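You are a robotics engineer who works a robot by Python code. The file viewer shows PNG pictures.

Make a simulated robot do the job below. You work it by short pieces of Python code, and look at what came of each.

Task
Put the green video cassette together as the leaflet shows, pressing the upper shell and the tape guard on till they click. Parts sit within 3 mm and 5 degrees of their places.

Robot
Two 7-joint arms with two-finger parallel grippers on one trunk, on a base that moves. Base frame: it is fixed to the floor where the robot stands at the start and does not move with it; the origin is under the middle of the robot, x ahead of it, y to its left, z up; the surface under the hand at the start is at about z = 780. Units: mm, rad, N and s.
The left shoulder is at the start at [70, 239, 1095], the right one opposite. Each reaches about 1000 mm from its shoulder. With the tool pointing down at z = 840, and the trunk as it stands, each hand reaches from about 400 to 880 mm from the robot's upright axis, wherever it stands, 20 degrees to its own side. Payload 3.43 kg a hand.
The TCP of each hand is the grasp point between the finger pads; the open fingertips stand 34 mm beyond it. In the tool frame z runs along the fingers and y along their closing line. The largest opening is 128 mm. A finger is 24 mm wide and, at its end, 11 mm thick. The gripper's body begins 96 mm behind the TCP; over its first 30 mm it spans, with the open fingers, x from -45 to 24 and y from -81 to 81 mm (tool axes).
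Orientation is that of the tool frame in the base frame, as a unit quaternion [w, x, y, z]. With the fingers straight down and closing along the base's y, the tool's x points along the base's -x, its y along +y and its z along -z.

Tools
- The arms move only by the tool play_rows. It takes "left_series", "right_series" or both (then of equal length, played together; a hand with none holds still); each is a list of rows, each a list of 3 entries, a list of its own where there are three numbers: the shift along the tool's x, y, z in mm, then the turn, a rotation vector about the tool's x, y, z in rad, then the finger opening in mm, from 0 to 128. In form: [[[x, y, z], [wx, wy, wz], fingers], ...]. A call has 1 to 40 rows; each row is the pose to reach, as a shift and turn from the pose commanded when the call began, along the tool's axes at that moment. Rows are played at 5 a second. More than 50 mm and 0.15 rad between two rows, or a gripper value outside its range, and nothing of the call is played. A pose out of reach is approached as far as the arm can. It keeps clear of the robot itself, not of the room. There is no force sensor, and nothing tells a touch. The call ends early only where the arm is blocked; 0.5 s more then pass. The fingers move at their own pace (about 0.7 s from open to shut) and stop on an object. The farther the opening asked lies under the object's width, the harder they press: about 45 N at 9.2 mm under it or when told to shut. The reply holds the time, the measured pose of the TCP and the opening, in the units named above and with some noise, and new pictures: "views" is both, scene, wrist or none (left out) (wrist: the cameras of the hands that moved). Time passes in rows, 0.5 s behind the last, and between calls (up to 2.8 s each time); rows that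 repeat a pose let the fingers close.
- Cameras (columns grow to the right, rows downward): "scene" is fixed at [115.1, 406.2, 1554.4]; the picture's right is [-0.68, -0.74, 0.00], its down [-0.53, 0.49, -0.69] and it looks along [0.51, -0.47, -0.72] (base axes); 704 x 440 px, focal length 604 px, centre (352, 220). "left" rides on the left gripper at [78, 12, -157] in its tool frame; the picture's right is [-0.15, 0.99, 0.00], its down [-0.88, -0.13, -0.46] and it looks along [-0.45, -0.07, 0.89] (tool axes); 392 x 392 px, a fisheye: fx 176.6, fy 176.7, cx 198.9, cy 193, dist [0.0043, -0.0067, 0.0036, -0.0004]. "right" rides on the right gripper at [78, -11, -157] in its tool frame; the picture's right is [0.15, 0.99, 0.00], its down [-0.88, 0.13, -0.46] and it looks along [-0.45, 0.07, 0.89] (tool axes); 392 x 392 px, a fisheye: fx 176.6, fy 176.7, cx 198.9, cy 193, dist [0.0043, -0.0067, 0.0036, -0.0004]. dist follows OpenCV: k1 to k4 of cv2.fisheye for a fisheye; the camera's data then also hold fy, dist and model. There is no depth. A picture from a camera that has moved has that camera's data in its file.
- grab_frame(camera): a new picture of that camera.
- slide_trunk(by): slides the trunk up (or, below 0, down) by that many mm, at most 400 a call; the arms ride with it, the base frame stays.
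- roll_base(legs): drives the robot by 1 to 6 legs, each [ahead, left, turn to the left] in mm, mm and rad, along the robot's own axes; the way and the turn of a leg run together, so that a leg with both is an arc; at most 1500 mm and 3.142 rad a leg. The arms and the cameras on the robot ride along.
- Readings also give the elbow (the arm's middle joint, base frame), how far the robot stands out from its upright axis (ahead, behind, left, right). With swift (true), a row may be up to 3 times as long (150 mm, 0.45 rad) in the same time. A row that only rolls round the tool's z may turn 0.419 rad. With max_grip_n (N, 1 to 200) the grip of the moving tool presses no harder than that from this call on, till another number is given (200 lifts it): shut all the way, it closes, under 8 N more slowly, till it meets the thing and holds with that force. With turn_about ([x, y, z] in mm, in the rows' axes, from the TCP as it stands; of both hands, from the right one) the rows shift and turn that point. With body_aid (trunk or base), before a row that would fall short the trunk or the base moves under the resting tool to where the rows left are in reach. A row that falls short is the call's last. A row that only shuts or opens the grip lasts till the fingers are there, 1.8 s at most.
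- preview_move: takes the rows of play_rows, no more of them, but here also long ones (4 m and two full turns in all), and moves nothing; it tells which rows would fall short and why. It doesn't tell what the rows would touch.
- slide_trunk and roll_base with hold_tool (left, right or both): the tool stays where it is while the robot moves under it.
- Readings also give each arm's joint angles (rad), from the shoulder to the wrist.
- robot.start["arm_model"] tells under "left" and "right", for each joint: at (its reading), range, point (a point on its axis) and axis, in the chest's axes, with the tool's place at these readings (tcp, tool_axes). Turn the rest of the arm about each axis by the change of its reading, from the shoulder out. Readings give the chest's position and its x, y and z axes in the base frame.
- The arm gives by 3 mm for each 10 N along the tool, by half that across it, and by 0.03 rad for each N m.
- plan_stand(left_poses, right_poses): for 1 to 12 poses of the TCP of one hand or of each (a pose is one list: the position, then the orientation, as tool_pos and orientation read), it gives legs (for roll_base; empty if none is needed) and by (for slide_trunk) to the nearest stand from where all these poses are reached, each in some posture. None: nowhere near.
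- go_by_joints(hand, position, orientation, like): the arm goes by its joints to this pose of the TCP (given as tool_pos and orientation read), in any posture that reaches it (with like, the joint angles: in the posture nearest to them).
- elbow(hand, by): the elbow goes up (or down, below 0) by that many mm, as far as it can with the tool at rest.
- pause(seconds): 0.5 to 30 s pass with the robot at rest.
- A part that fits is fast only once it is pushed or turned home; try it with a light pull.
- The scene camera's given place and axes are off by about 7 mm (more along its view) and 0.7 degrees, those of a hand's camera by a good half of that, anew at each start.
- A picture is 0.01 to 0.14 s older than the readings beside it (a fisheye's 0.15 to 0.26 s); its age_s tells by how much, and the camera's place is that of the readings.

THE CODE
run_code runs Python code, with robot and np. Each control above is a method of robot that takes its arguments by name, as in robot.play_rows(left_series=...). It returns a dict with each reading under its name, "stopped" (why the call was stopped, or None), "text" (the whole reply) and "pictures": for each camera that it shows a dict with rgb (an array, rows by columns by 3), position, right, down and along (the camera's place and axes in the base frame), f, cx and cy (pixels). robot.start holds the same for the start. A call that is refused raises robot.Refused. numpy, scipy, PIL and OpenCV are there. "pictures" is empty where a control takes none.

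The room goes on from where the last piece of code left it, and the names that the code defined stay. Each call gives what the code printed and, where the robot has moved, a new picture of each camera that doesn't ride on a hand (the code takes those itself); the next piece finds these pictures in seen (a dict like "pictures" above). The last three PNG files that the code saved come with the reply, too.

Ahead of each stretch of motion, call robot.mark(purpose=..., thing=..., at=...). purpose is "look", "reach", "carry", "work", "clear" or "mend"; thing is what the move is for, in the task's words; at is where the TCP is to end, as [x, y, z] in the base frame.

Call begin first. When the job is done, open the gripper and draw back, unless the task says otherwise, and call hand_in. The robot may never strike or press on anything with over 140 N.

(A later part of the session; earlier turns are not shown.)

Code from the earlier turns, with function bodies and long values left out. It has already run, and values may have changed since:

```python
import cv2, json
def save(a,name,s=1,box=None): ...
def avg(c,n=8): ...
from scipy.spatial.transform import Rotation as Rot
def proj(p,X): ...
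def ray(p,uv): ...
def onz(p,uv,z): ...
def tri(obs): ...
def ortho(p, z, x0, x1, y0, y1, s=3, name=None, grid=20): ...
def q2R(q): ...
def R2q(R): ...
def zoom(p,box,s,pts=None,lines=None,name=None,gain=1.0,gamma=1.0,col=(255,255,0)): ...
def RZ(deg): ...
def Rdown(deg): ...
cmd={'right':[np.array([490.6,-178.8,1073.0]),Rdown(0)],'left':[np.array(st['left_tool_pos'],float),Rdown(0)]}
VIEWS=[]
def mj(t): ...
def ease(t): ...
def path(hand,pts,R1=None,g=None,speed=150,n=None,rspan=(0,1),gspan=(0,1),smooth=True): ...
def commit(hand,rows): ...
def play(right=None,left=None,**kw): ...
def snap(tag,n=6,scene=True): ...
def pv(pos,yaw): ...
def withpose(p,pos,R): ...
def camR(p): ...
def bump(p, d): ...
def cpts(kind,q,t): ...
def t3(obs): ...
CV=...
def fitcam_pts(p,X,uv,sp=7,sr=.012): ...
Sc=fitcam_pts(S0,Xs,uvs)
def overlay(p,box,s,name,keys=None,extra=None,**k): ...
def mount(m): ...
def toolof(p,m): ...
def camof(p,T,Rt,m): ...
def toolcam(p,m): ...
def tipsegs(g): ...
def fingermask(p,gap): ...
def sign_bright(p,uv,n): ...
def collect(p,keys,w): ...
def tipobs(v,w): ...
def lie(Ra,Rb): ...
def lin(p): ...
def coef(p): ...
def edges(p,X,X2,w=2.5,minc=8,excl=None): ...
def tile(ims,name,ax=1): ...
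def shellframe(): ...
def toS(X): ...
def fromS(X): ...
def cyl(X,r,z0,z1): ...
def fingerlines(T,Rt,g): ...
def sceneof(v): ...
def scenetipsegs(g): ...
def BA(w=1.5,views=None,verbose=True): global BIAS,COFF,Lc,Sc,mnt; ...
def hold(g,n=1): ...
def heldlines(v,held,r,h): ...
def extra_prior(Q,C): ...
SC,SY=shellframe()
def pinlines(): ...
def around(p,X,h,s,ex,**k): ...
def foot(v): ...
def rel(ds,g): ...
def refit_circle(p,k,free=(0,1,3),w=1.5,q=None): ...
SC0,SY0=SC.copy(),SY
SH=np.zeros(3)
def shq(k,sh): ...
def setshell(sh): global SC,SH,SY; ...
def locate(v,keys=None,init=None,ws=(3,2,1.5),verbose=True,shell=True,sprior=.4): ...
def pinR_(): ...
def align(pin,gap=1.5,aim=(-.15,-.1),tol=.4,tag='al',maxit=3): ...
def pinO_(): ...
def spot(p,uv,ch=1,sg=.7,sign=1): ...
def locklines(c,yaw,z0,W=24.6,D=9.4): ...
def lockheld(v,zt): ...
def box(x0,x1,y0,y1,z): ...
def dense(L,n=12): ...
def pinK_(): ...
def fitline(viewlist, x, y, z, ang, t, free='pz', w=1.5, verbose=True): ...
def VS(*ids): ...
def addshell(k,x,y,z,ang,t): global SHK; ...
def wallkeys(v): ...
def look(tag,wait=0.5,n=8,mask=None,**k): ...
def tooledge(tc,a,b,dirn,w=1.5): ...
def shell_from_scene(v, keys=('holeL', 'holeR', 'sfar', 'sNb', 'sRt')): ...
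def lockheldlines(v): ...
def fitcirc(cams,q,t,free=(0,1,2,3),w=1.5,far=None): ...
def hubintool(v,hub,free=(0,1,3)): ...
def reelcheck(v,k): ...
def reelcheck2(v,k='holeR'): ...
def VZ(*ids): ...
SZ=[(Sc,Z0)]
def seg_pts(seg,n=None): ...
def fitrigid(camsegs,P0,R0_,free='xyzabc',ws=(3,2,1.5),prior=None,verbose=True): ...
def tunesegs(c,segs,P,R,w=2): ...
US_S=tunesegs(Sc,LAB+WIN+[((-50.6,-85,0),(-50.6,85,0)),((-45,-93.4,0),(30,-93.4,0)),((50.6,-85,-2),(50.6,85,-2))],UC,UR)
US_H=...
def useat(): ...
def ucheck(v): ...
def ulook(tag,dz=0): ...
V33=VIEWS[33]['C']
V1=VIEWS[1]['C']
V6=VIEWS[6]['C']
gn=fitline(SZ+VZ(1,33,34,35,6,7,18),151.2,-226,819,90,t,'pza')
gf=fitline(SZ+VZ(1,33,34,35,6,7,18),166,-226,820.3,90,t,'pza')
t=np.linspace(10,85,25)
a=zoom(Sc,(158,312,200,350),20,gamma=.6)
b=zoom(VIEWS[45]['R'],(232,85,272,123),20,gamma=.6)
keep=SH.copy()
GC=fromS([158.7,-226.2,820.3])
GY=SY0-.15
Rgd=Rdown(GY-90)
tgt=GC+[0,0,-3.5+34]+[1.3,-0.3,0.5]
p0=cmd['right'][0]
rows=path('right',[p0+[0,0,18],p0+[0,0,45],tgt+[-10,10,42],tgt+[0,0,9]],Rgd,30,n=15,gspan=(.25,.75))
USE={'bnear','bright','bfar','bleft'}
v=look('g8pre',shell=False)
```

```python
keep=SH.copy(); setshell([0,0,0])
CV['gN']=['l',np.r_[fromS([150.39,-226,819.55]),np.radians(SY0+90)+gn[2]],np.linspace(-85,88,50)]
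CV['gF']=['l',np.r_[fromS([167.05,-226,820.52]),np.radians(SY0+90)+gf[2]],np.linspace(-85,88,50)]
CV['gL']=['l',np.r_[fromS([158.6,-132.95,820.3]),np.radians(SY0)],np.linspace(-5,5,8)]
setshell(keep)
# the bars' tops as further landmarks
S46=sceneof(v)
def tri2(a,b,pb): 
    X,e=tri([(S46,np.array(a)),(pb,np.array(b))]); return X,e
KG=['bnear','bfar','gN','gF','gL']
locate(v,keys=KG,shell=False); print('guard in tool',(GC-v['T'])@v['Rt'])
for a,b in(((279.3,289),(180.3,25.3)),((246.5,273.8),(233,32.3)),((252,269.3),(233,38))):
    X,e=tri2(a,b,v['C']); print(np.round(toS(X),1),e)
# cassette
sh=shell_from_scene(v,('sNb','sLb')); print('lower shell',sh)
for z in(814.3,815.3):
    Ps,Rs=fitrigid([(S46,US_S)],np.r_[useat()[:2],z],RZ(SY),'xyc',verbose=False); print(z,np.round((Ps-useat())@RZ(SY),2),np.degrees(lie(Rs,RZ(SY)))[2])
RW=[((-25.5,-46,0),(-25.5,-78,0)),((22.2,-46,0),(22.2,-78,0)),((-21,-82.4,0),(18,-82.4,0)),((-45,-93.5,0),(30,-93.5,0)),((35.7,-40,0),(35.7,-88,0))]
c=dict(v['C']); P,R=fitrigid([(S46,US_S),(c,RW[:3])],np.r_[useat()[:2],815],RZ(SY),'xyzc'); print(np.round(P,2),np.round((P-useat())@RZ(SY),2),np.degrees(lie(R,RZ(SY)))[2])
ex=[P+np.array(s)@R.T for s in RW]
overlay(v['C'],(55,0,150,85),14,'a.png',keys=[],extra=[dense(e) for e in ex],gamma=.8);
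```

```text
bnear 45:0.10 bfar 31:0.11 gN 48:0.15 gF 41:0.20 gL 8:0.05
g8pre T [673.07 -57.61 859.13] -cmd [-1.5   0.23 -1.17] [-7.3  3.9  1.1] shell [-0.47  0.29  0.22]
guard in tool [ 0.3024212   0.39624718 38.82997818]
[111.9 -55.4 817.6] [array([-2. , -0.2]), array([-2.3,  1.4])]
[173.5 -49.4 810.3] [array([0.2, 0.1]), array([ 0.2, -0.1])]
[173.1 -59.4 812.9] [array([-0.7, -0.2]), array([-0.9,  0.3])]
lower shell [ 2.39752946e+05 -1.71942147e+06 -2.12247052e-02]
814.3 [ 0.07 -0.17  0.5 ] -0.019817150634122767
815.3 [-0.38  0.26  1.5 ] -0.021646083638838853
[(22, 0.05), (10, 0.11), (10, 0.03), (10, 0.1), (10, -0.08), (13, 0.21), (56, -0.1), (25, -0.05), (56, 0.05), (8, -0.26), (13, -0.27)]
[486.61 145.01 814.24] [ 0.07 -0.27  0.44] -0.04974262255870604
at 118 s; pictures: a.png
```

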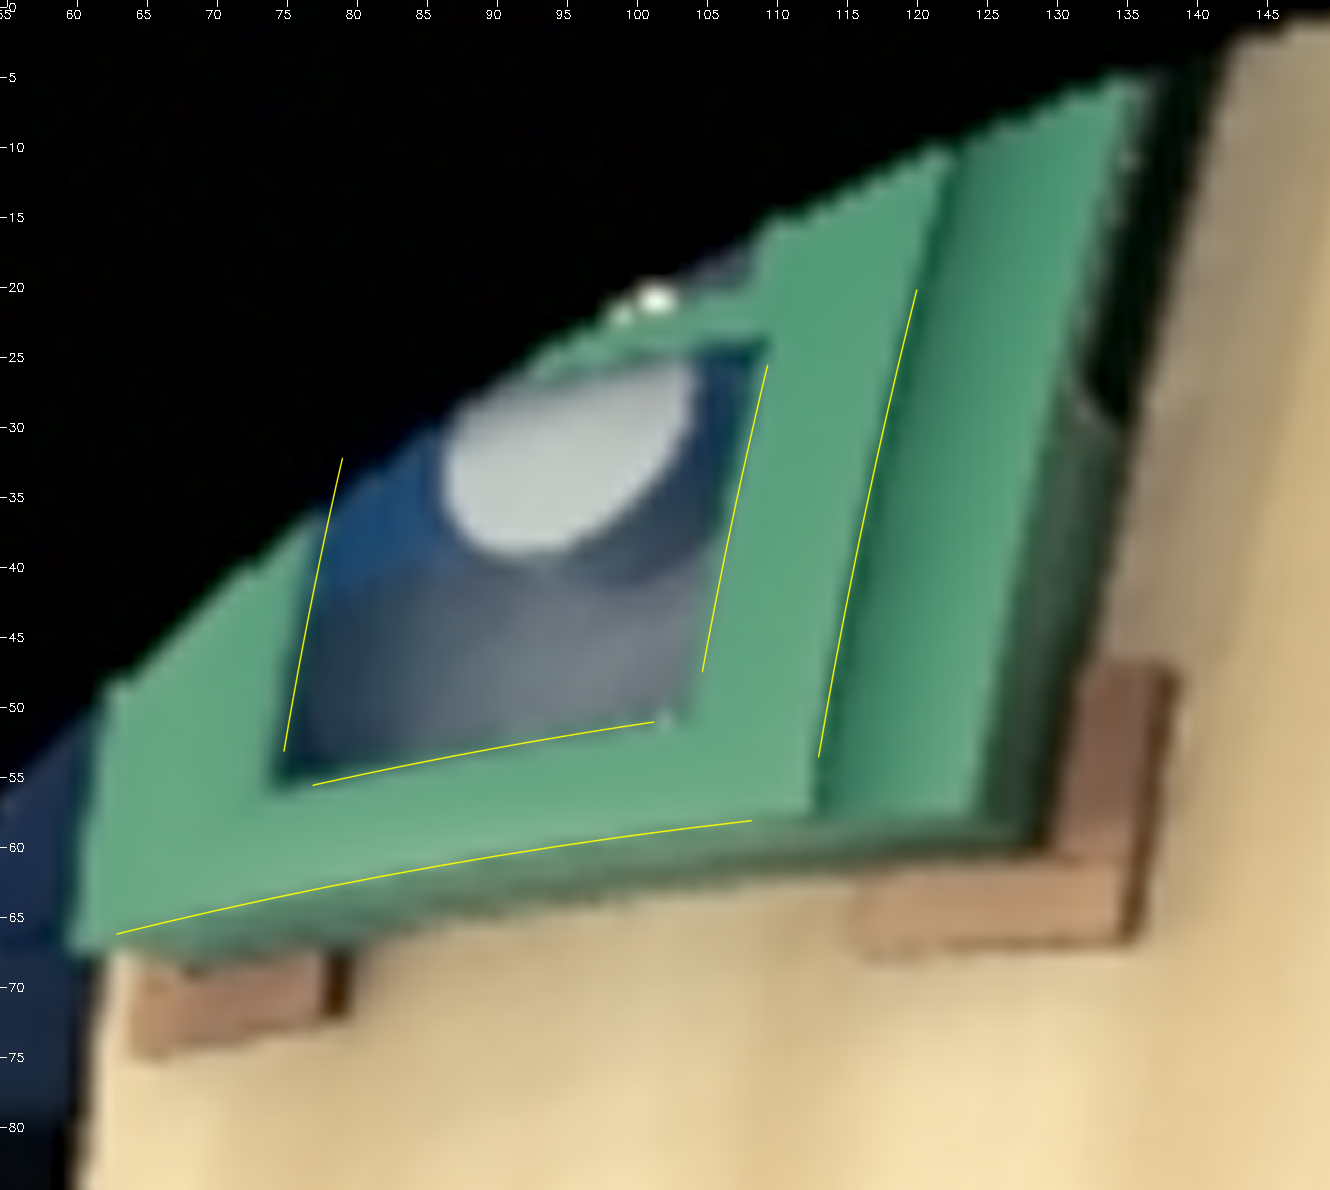

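```python
CAS=P.copy(); CASY=SY-.04
d=v['Rt']@np.array([.3,.4,0])+[0,0,-8.4]
r=play(path('right',[cmd['right'][0]+d],None,26,n=3))
v=look('g8',shell=False,keys=KG); print('guard in tool',(GC-v['T'])@v['Rt'])
ex=fingerlines(v['T'],v['Rt'],v['gap'])
tile([overlay(v['C'],(165,80,235,235),6,None,keys=KG,extra=ex,gamma=.7),overlay(sceneof(v),(295,185,360,245),15,None,keys=KG,extra=ex,gamma=.6)],'a.png');
```

```text
t 119.3 stopped None | R cmd [674.9 -57.5 851.9] read [674.2, -57.7, 850.7] [0.001, 0.659, 0.752, -0.003] gap 26.1 j [1.59, 0.319, -1.597, 1.415, -1.553, 1.557, -0.607]
t 119.8 read [674.1, -57.8, 850.6] gap 26.1
47 g8 cam in cmd tool [  79.11  -14.74 -157.1 ] cam in read tool [  78.39  -14.73 -158.78]
bnear 45:0.10 bfar 30:0.08 gN 20:0.15 gF 31:0.20 gL 8:0.10
g8 T [674.93 -56.51 851.26] -cmd [ 0.01  0.98 -0.64] [-7.5  7.1  1.6] shell [-0.47  0.29  0.22]
guard in tool [-0.59096545 -1.54014952 30.9731963 ]
at 120 s; pictures: scene, a.png
```

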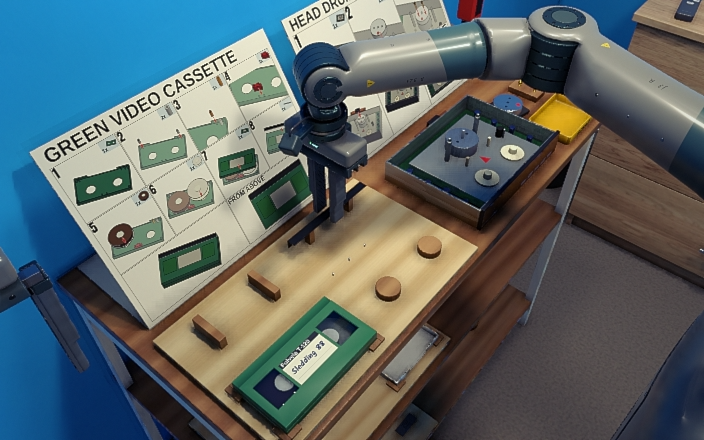

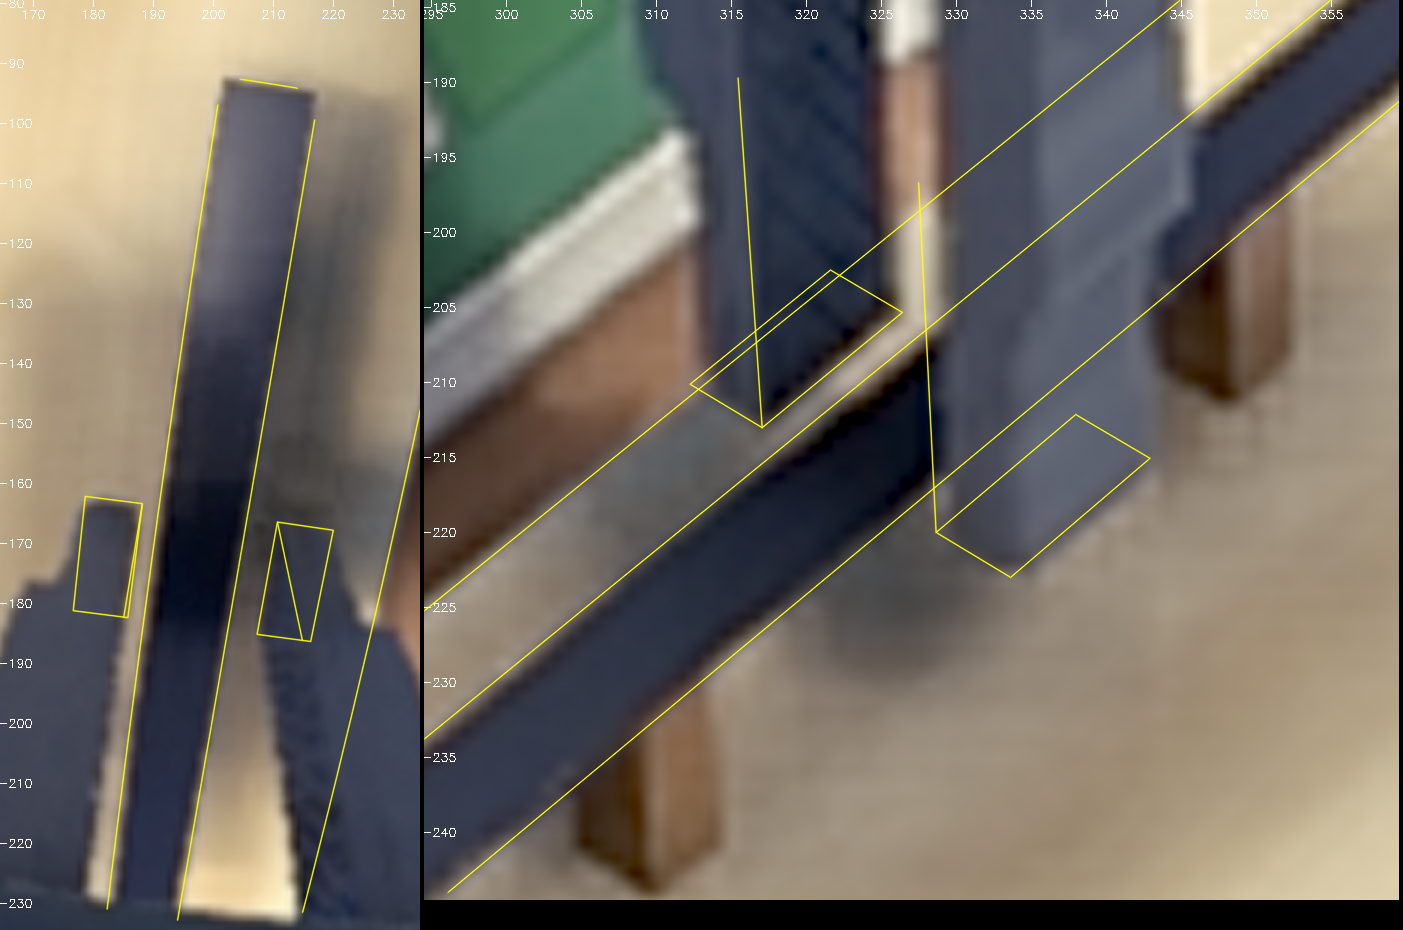

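```python
d=v['Rt']@np.array([-.4,-1.3,0])+[0,0,-.6]
r=play(rel([d,d],24)+rel([d],0)*4,max_grip_n=15)
v=look('g8c',shell=False,keys=KG); vg=v; gheld=(GC-v['T'])@v['Rt']; print('guard in tool',gheld)
GS=[((-8.3,12,-.75),(-8.3,88,-.75)),((8.35,12,.2),(8.35,88,.2)),((-5,93.25,0),(5,93.25,0))]
GS_S=[((-8.3,-88,-.75),(-8.3,-50,-.75)),((-8.3,15,-.75),(-8.3,88,-.75)),((8.35,-88,.2),(8.35,-60,.2)),((8.35,15,.2),(8.35,88,.2)),((-5,-93.25,0),(5,-93.25,0))]
P,R=fitrigid([(sceneof(v),GS_S)],GC,RZ(GY),'xyc'); print('scene: guard moved',np.round((P-GC)@RZ(GY),2),np.degrees(lie(R,RZ(GY)))[2])
ex=fingerlines(v['T'],v['Rt'],v['gap'])
tile([overlay(v['C'],(165,80,235,235),6,None,keys=KG,extra=ex,gamma=.7),overlay(sceneof(v),(280,175,370,255),11,None,keys=KG,extra=ex,gamma=.6)],'a.png');
```

```text
t 122.1 stopped None | R cmd [673.7 -58.1 851.3] read [672.0, -58.5, 850.7] [0.001, 0.659, 0.752, -0.001] gap 15.9 j [1.588, 0.325, -1.597, 1.426, -1.557, 1.553, -0.602]
t 122.6 read [672.0, -58.4, 850.7] gap 15.9
48 g8c cam in cmd tool [  76.91  -13.59 -156.79] cam in read tool [  76.52  -12.23 -157.61]
bnear 45:0.10 bfar 30:0.09 gN 20:0.12 gF 20:0.12 gL 8:0.10
g8c T [673.29 -57.35 850.47] -cmd [-0.39  0.7  -0.84] [-6.7  4.4  1.9] shell [-0.47  0.29  0.22]
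guard in tool [7.19051059e-03 1.07010478e-01 3.01720446e+01]
[(11, -0.1), (17, -0.09), (9, 0.15), (18, 0.05), (5, -0.01)]
scene: guard moved [ 0.28 -0.25  0.  ] 0.17341499453270337
at 123 s; pictures: scene, a.png
```

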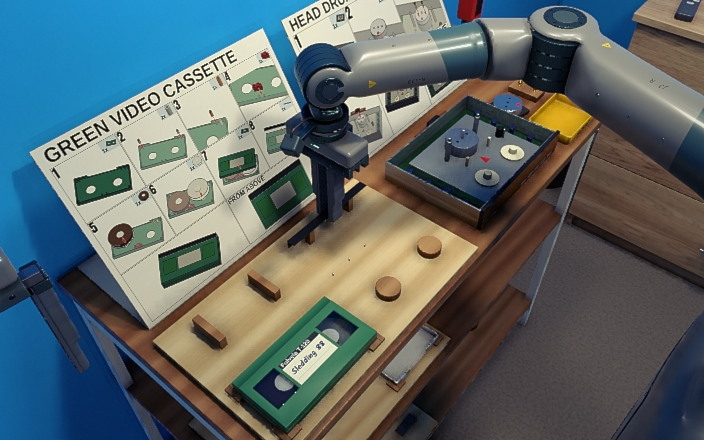

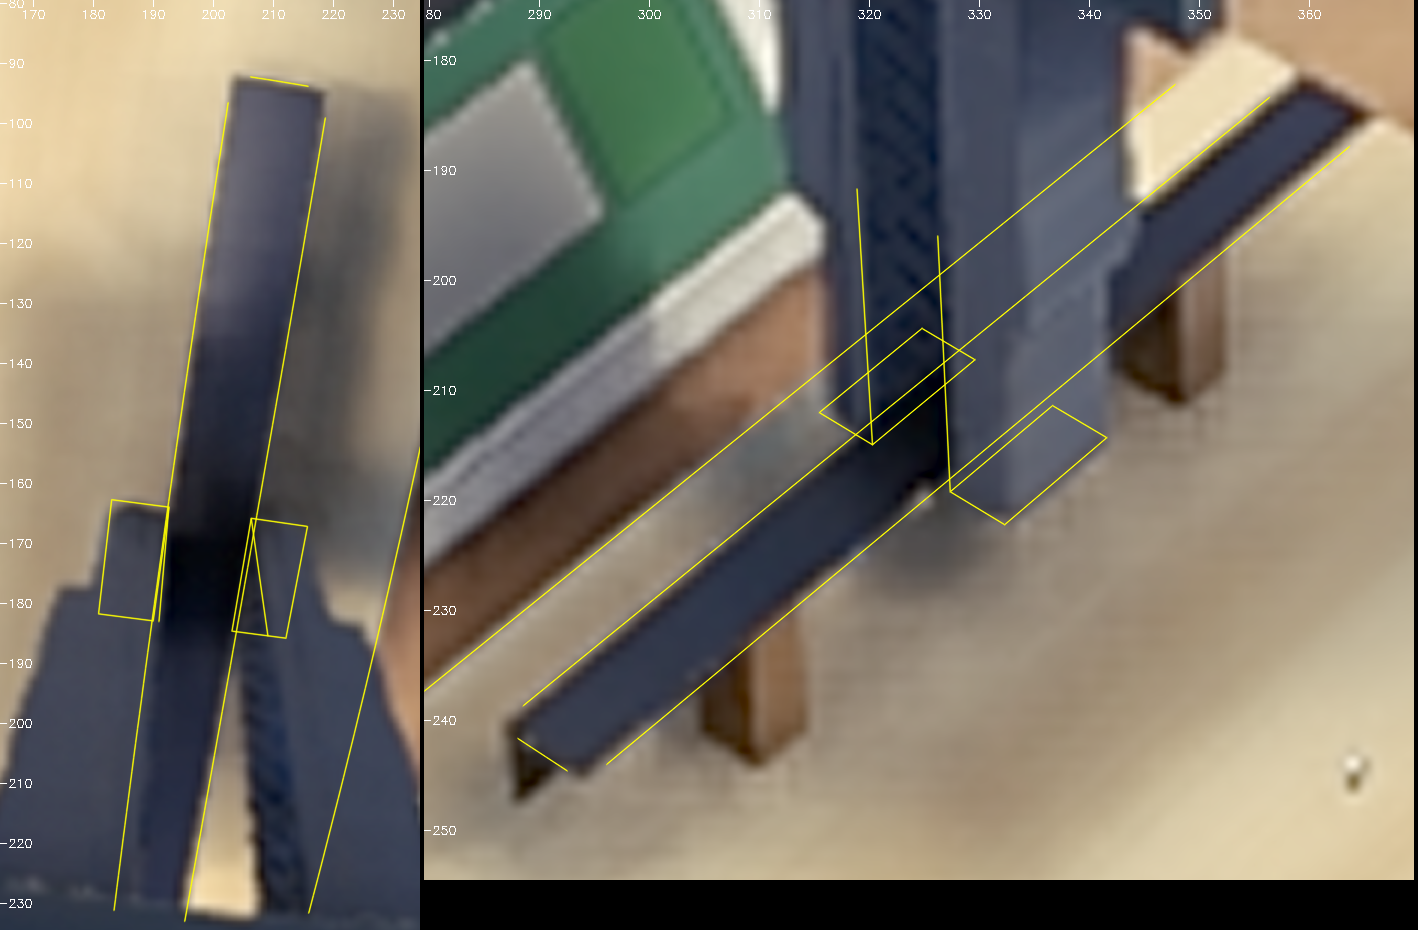

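```python
def gseat(): return CAS+RZ(CASY)@np.array([44.3,0,0.2])
Rg2=Rdown(CASY-90)
tgt=gseat()+RZ(CASY)@np.array([2.0,0,20])-Rg2@gheld+[1.5,-1.2,0.5]
robot.mark(purpose='carry',thing='tape guard onto the cassette',at=(tgt+[-2,0,-16]).tolist())
p0=cmd['right'][0]
r=play(path('right',[p0+[0,0,22],p0+[0,0,38],tgt+[8,-10,24],tgt],Rg2,0,n=15))
# the cassette's top as landmarks for the hand camera
def addworld(k,P,R,seg):
    a,b=[P+R@np.array(s,float) for s in seg]; d=b-a; L=np.linalg.norm(d)
    CV[k]=['l',np.r_[a,np.arctan2(d[1],d[0])],np.linspace(0,L,max(6,int(L/3)))]
def setcas(P,yaw):
    for i,s in enumerate(US_H[:8]): addworld('u%d'%i,P,RZ(yaw),s)
setcas(CAS,CASY)
KC=['bnear','bfar','bleft','tleft']+['u%d'%i for i in range(8)]
m=np.zeros((392,392),np.uint8); cv2.fillPoly(m,[np.array([[199,86],[223,89],[199,240],[180,240]])],1); GMASK=m>0
v=look('h8',shell=False,keys=KC,mask=GMASK)
overlay(v['C'],(90,40,340,250),6.5,'a.png',keys=KC); zoom(sceneof(v),(200,260,390,440),7,name='b.png',gamma=.75);
```

```text
t 126.1 stopped None | R cmd [533.9 150.2 865.1] read [533.3, 150.6, 865.6] [0.001, 0.659, 0.752, 0.0] gap 15.9 j [1.611, -0.044, -1.578, 1.529, -1.534, 1.566, -0.133]
t 126.6 read [533.4, 150.6, 865.4] gap 15.9
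49 h8 cam in cmd tool [  78.39  -13.8  -157.79] cam in read tool [  77.35  -13.94 -157.72]
bnear 37:0.20 bfar 33:0.05 bleft 50:0.18 tleft 50:0.20 u0 22:0.25 u1 9:0.06 u2 4:0.30 u3 10:0.10 u4 10:0.20 u5 13:0.05 u6 22:0.10 u7 25:0.20
h8 T [534.46 151.86 865.75] -cmd [0.6  1.7  0.64] [-7.3  6.8 -2.1] shell [-0.47  0.29  0.22]
at 127 s; pictures: scene, a.png, b.png
```

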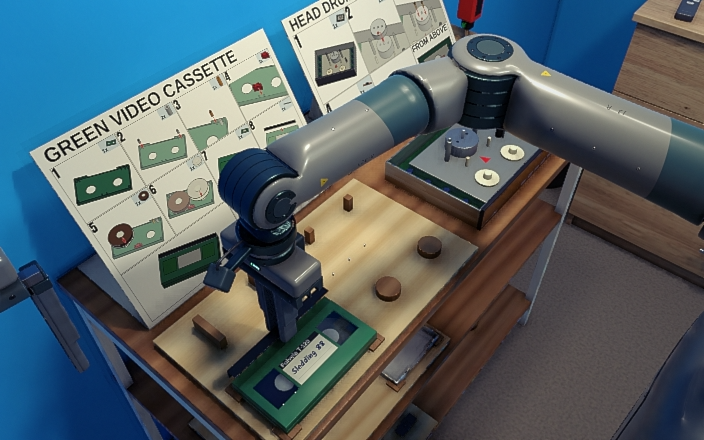

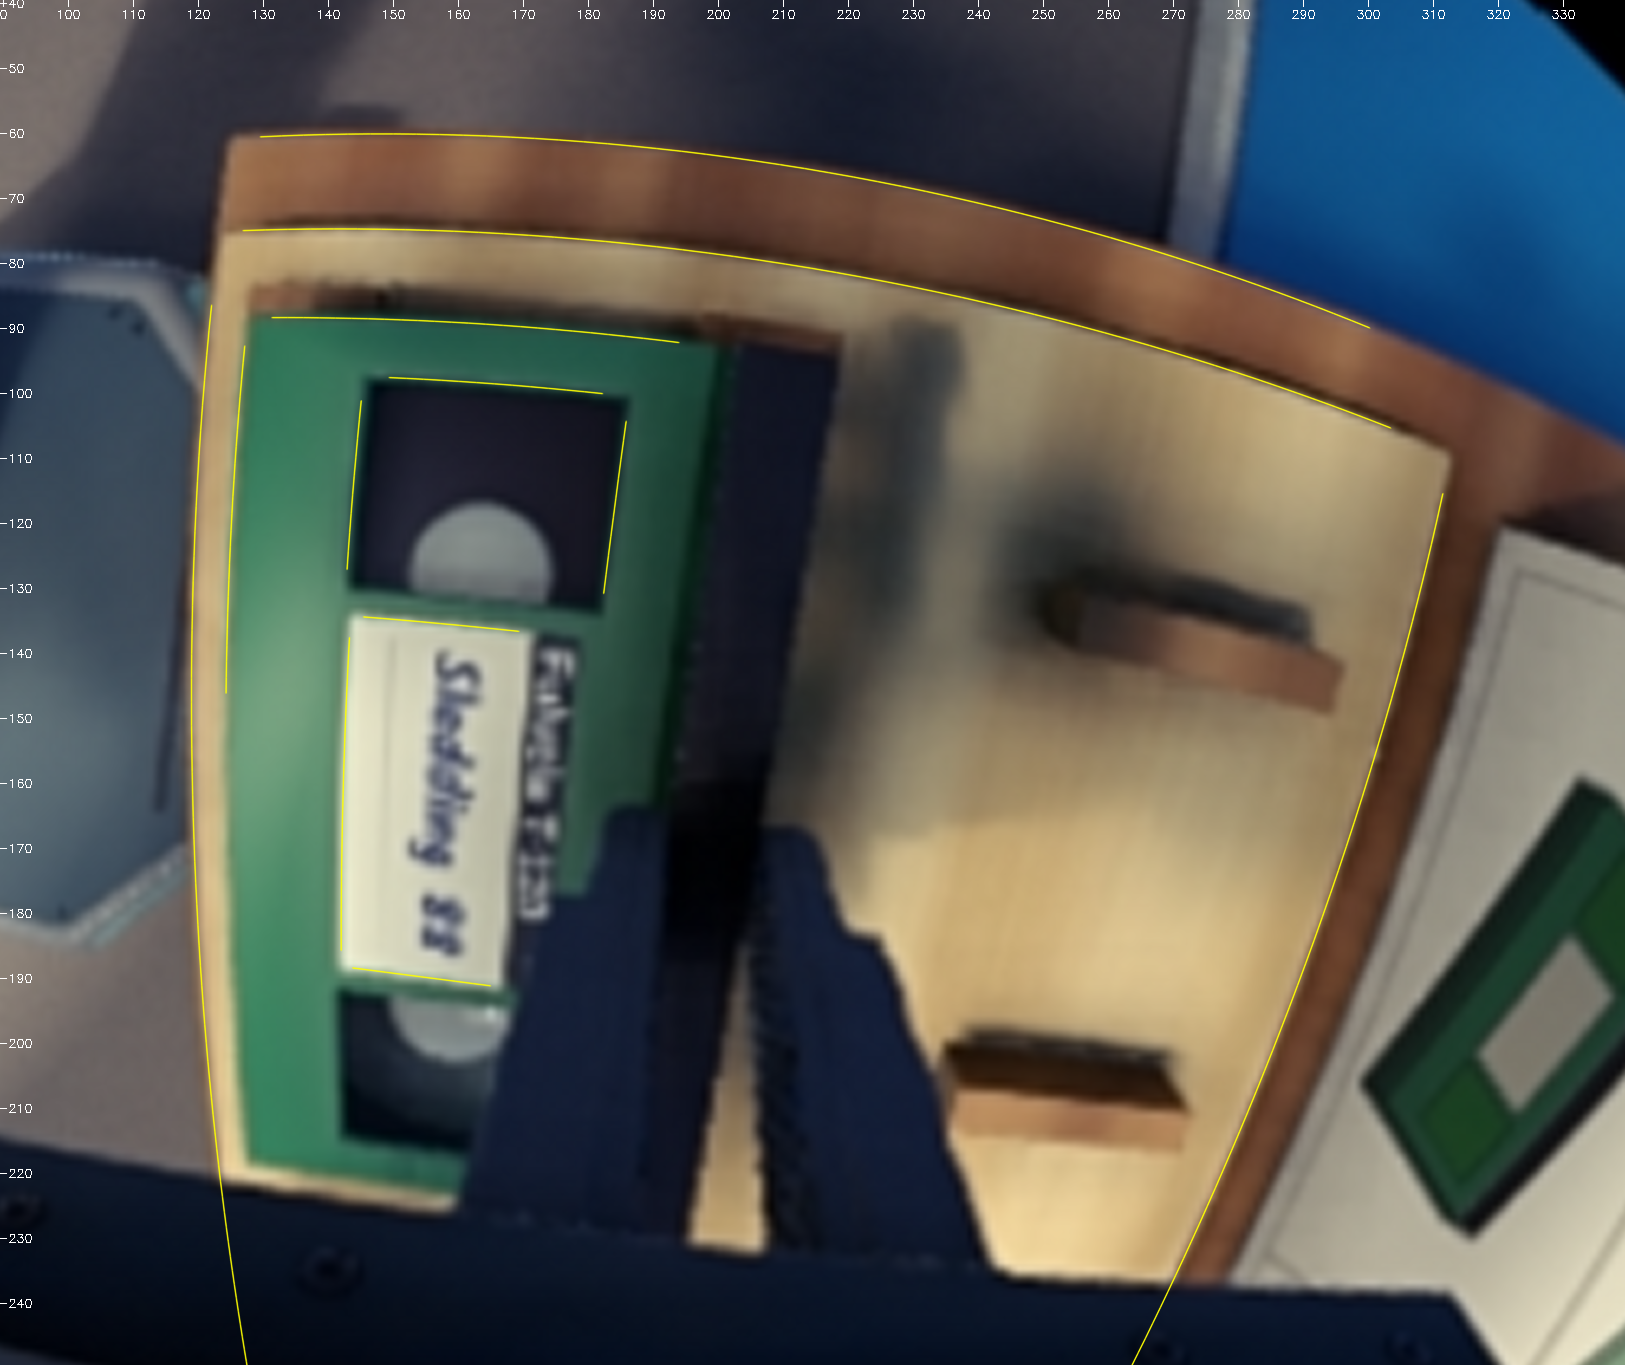

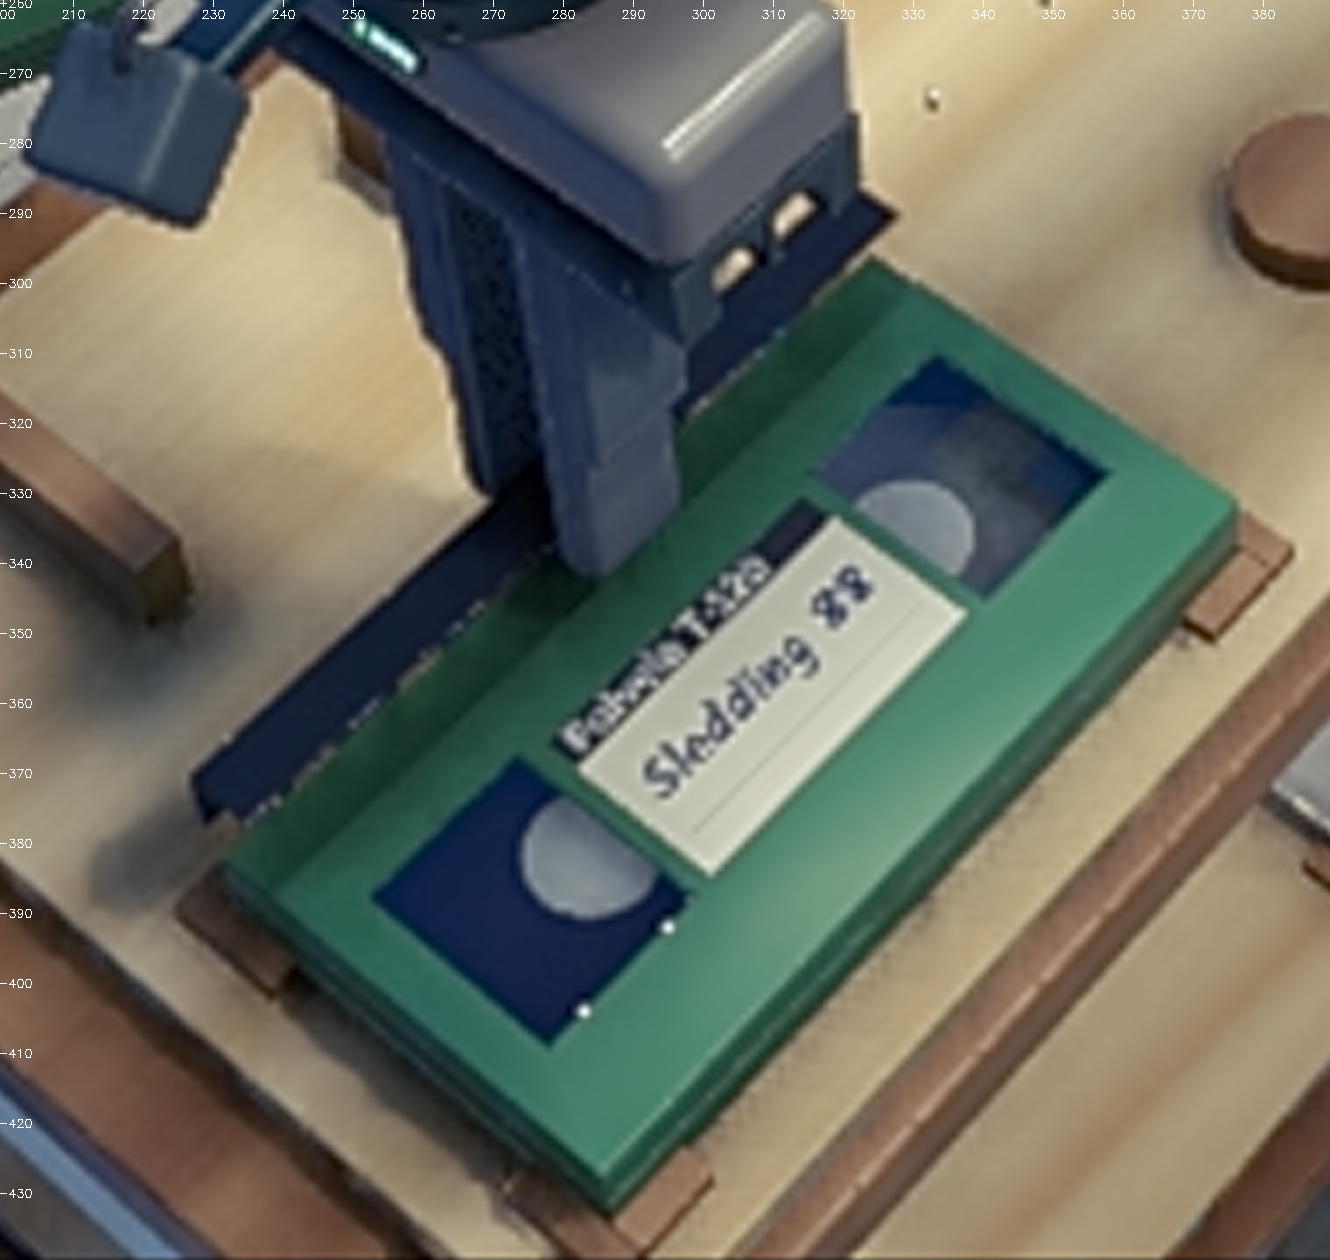

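```python
GS_S2=[((8.35,25,.2),(8.35,88,.2)),((-8.3,-88,-.75),(-8.3,-25,-.75)),((-8.3,25,-.75),(-8.3,85,-.75)),((-6,-93.25,0),(2,-93.25,0))]
Rgh=vg['Rt'].T@RZ(GY+.1)
def gcheck(v,segs=GS_S2):
    P0=v['T']+v['Rt']@gheld; R0_=v['Rt']@Rgh
    print('hand: off seat',np.round((P0-gseat())@RZ(CASY),2),np.round(np.degrees(Rot.from_matrix(RZ(CASY).T@R0_).as_rotvec()),2))
    c=dict(v['C']); c['mask']=fingermask(v['R'],v['gap'])
    P,R=fitrigid([(c,GS[1:])],P0,R0_,'xyc',ws=(1.5,1.2),verbose=False); print('  slip in hand',np.round((P-P0)@RZ(CASY),2),np.round(np.degrees(lie(R,R0_))[2],2))
    Ps,Rs=fitrigid([(sceneof(v),segs)],P0,RZ(CASY),'xyc',ws=(2,1.5)); print('scene: off seat',np.round((Ps-gseat())@RZ(CASY),2),np.round(np.degrees(lie(Rs,RZ(CASY)))[2],2))
    return (P0-gseat())@RZ(CASY),(Ps-gseat())@RZ(CASY),P0,R0_
e,es,P0,R0_=gcheck(v)
def glines(P,R): return [P+np.array([[-8.3,93.25,0],[8.35,93.25,0],[8.35,-93.25,0],[-8.3,-93.25,0],[-8.3,93.25,0]])@R.T,P+np.array([[8.35,93.25,0],[8.35,93.25,-16]])@R.T]
tile([overlay(sceneof(v),(218,355,258,395),18,None,keys=[],extra=glines(P0,R0_),gamma=.7),overlay(sceneof(v),(298,275,338,315),18,None,keys=[],extra=glines(P0,R0_),gamma=.7)],'a.png');
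```

```text
hand: off seat [3.920e+00 2.000e-02 2.115e+01] [-0.01  0.14 -0.13]
  slip in hand [ 0.13  0.26 -0.  ] 0.2
[(21, 0.09), (21, -0.07), (18, -0.46), (5, -0.01)]
scene: off seat [ 3.31  0.83 21.15] 0.24
at 127 s; pictures: a.png
```

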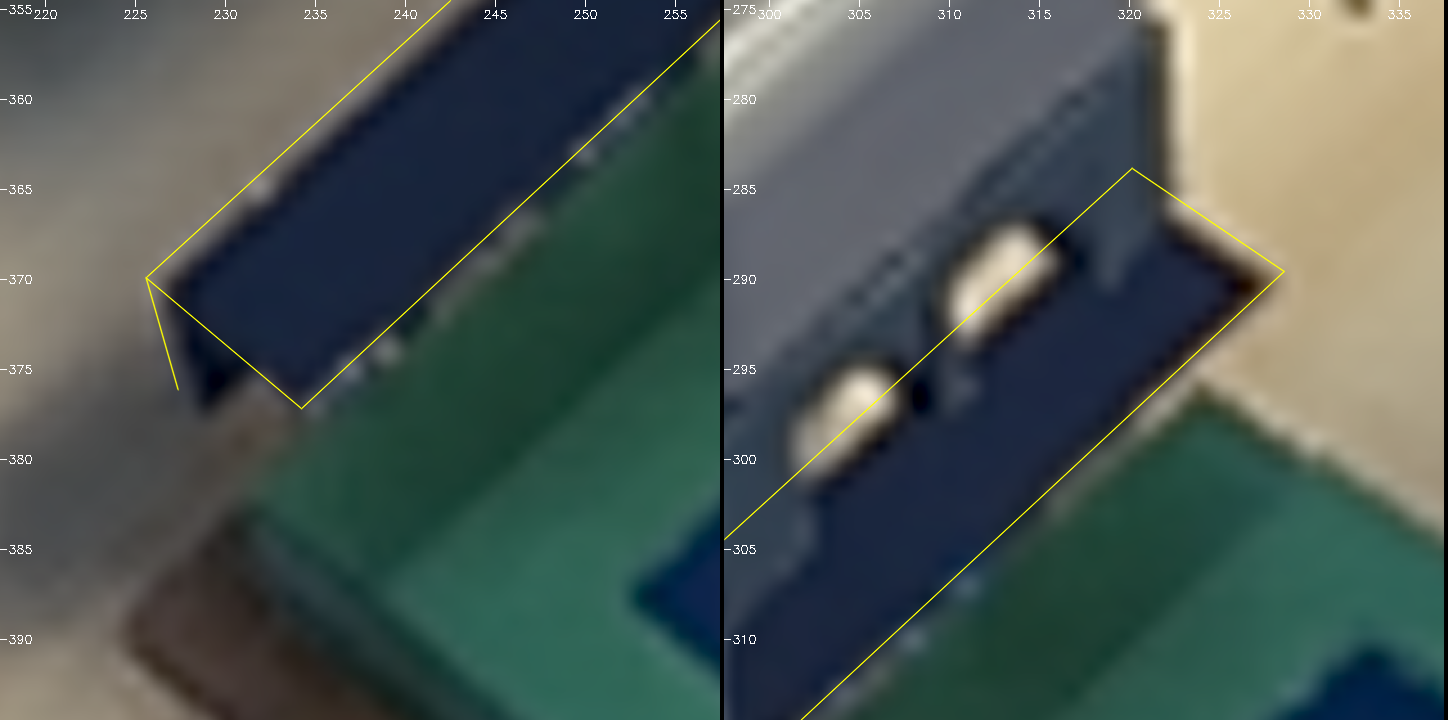

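```python
d=RZ(CASY)@np.array([-2.0,-.2,-14.5]); p0=cmd['right'][0]
r=play(path('right',[p0+d],None,0,n=5))
v=look('h8b',shell=False,keys=KC,mask=GMASK)
e,es,P0,R0_=gcheck(v)
tile([overlay(sceneof(v),(218,360,258,400),16,None,keys=[],extra=glines(P0,R0_),gamma=.7),overlay(sceneof(v),(298,280,338,320),16,None,keys=[],extra=glines(P0,R0_),gamma=.7),overlay(v['C'],(190,78,230,118),16,None,keys=[],extra=[dense(x) for x in glines(P0,R0_)],gamma=.6)],'a.png');
```

```text
t 127.8 stopped None | R cmd [531.9 149.7 850.6] read [531.8, 149.6, 851.0] [0.001, 0.658, 0.753, -0.001] gap 15.9 j [1.592, -0.042, -1.593, 1.536, -1.553, 1.55, -0.127]
t 128.3 read [531.7, 149.5, 850.9] gap 15.8
50 h8b cam in cmd tool [  77.77  -12.42 -157.79] cam in read tool [  77.43  -12.5  -157.72]
bnear 36:0.25 bfar 32:0.05 bleft 50:0.20 tleft 50:0.15 u0 22:0.20 u1 9:0.10 u2 4:0.39 u3 10:0.05 u4 10:0.17 u5 13:0.15 u6 22:0.13 u7 25:0.20
h8b T [532.73 151.4  851.58] -cmd [0.83 1.72 0.97] [-7.2  5.7 -3.6] shell [-0.47  0.29  0.22]
hand: off seat [ 2.17 -0.2   6.97] [-0.01  0.08 -0.22]
  slip in hand [-0.32  0.74  0.  ] -0.55
[(21, 0.15), (16, -0.08), (17, -0.25), (5, 0.01)]
scene: off seat [2.01 0.63 6.97] 0.42
at 128 s; pictures: scene, a.png
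```

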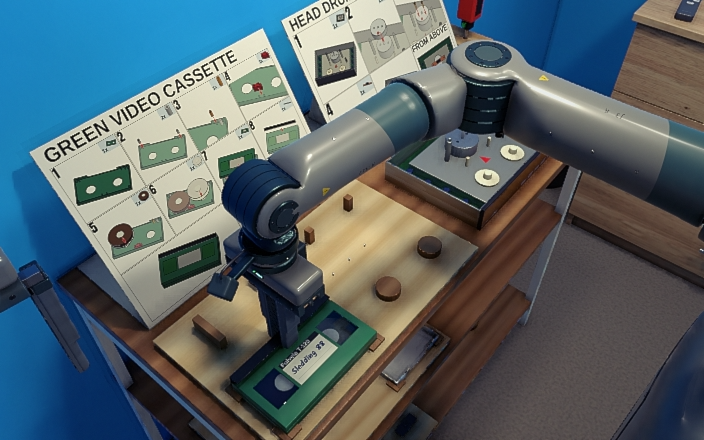

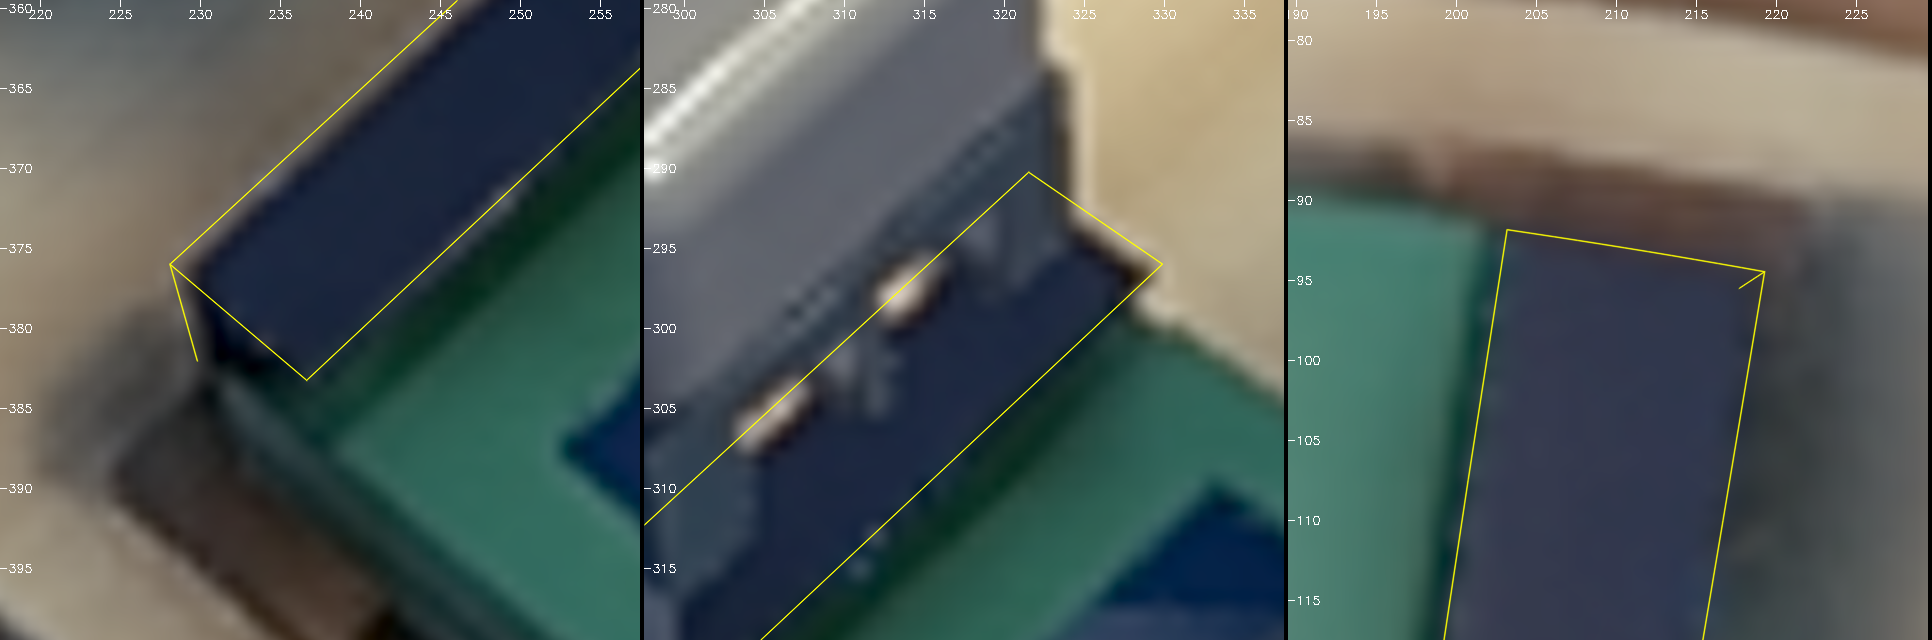

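```python
c=RZ(CASY)@np.array([-2.1,-.1,0])
r=play(rel([c*.5+[0,0,-1],c*.9+[0,0,-2.2],c+[0,0,-3.1]],0))
v=look('i8',shell=False,keys=KC,mask=GMASK)
e,es,P0,R0_=gcheck(v)
Pc,Rc=fitrigid([(sceneof(v),US_S[:8])],CAS,RZ(CASY),'xyc',verbose=False); print('cassette moved',np.round((Pc-CAS)@RZ(CASY),2),np.degrees(lie(Rc,RZ(CASY)))[2])
tile([overlay(sceneof(v),(218,360,258,400),16,None,keys=[],extra=glines(P0,R0_),gamma=.7),overlay(sceneof(v),(298,280,338,320),16,None,keys=[],extra=glines(P0,R0_),gamma=.7),overlay(v['C'],(190,78,230,118),16,None,keys=[],extra=[dense(x) for x in glines(P0,R0_)],gamma=.6)],'a.png');
```

```text
t 129.1 stopped None | R cmd [529.8 149.3 847.5] read [531.3, 149.4, 850.8] [0.001, 0.659, 0.752, 0.002] gap 15.8 j [1.595, -0.04, -1.604, 1.543, -1.555, 1.534, -0.12]
t 129.6 read [531.3, 149.4, 850.8] gap 15.8
51 i8 cam in cmd tool [  77.93  -12.23 -160.59] cam in read tool [  77.85  -12.86 -157.46]
bnear 36:0.25 bfar 32:0.08 bleft 50:0.15 tleft 50:0.15 u0 22:0.15 u1 9:0.10 u2 4:0.41 u3 10:0.08 u4 10:0.22 u5 13:0.10 u6 22:0.20 u7 25:0.30
i8 T [532.69 151.4  851.53] -cmd [2.85 2.11 4.03] [-5.1  3.1 -4.2] shell [-0.47  0.29  0.22]
hand: off seat [ 2.22 -0.14  6.93] [ 0.08 -0.09 -0.25]
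  slip in hand [ -1.04 -21.53  -0.03] -0.83
[(21, 0.1), (15, -0.11), (16, -0.25), (4, 0.04)]
scene: off seat [1.79 0.74 6.93] 0.37
cassette moved [-0.11  0.07  0.  ] 0.1684671693074495
at 130 s; pictures: scene, a.png
```

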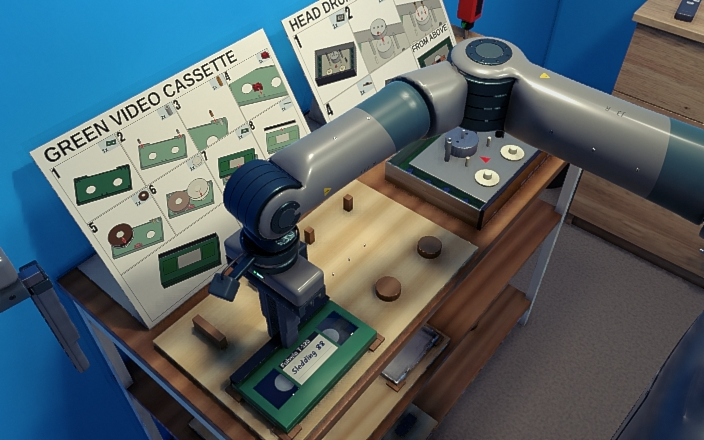

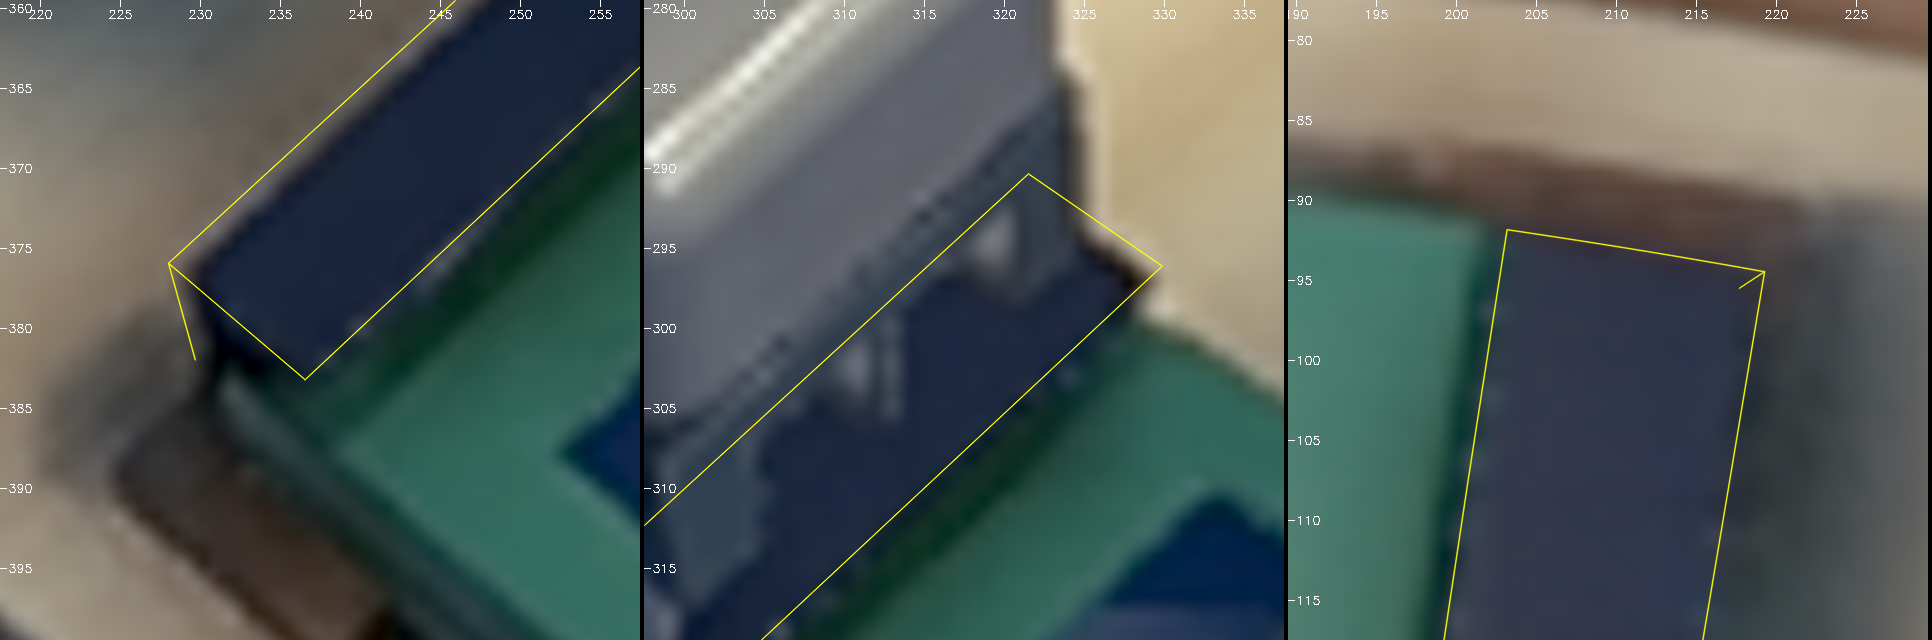

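```python
r=play(rel([[0,0,2.5],[0,0,4.3]],0))
v=look('i8b',shell=False,keys=KC,mask=GMASK)
e,es,P0,R0_=gcheck(v)
Pc,Rc=fitrigid([(sceneof(v),US_S[:8])],CAS,RZ(CASY),'xyc',verbose=False); print('cassette moved',np.round((Pc-CAS)@RZ(CASY),2),np.degrees(lie(Rc,RZ(CASY)))[2])
ex=glines(P0,R0_)+fingerlines(v['T'],v['Rt'],v['gap'])
tile([overlay(sceneof(v),(218,360,258,400),16,None,keys=[],extra=ex,gamma=.7),overlay(sceneof(v),(264,318,304,358),16,None,keys=[],extra=ex,gamma=.6),overlay(v['C'],(190,78,230,118),16,None,keys=[],extra=[dense(x) for x in glines(P0,R0_)],gamma=.6)],'a.png');
```

```text
t 130.4 stopped None | R cmd [529.8 149.3 851.8] read [529.8, 149.4, 851.6] [0.002, 0.658, 0.753, 0.001] gap 15.8 j [1.595, -0.038, -1.604, 1.548, -1.552, 1.536, -0.12]
t 130.9 read [529.7, 149.4, 851.6] gap 15.9
52 i8b cam in cmd tool [  77.52  -12.9  -157.39] cam in read tool [  76.84  -12.19 -157.92]
bnear 36:0.21 bfar 32:0.08 bleft 50:0.16 tleft 50:0.15 u0 22:0.20 u1 9:0.10 u3 10:0.05 u4 10:0.27 u5 13:0.05 u6 22:0.15 u7 25:0.25
i8b T [531.59 150.96 851.8 ] -cmd [ 1.75  1.67 -0.01] [-6.5  6.1 -0.9] shell [-0.47  0.29  0.22]
hand: off seat [ 0.97 -0.45  7.19] [ 0.03  0.09 -0.06]
  slip in hand [-1.797600e+02 -4.445269e+04 -2.190000e+01] -142.13
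[(21, 0.02), (3, 0.04), (4, -1.21), (5, 0.05)]
scene: off seat [-0.18  0.55  7.19] 0.07
cassette moved [-0.11  0.05  0.  ] 0.14348647397329528
at 131 s; pictures: scene, a.png
```

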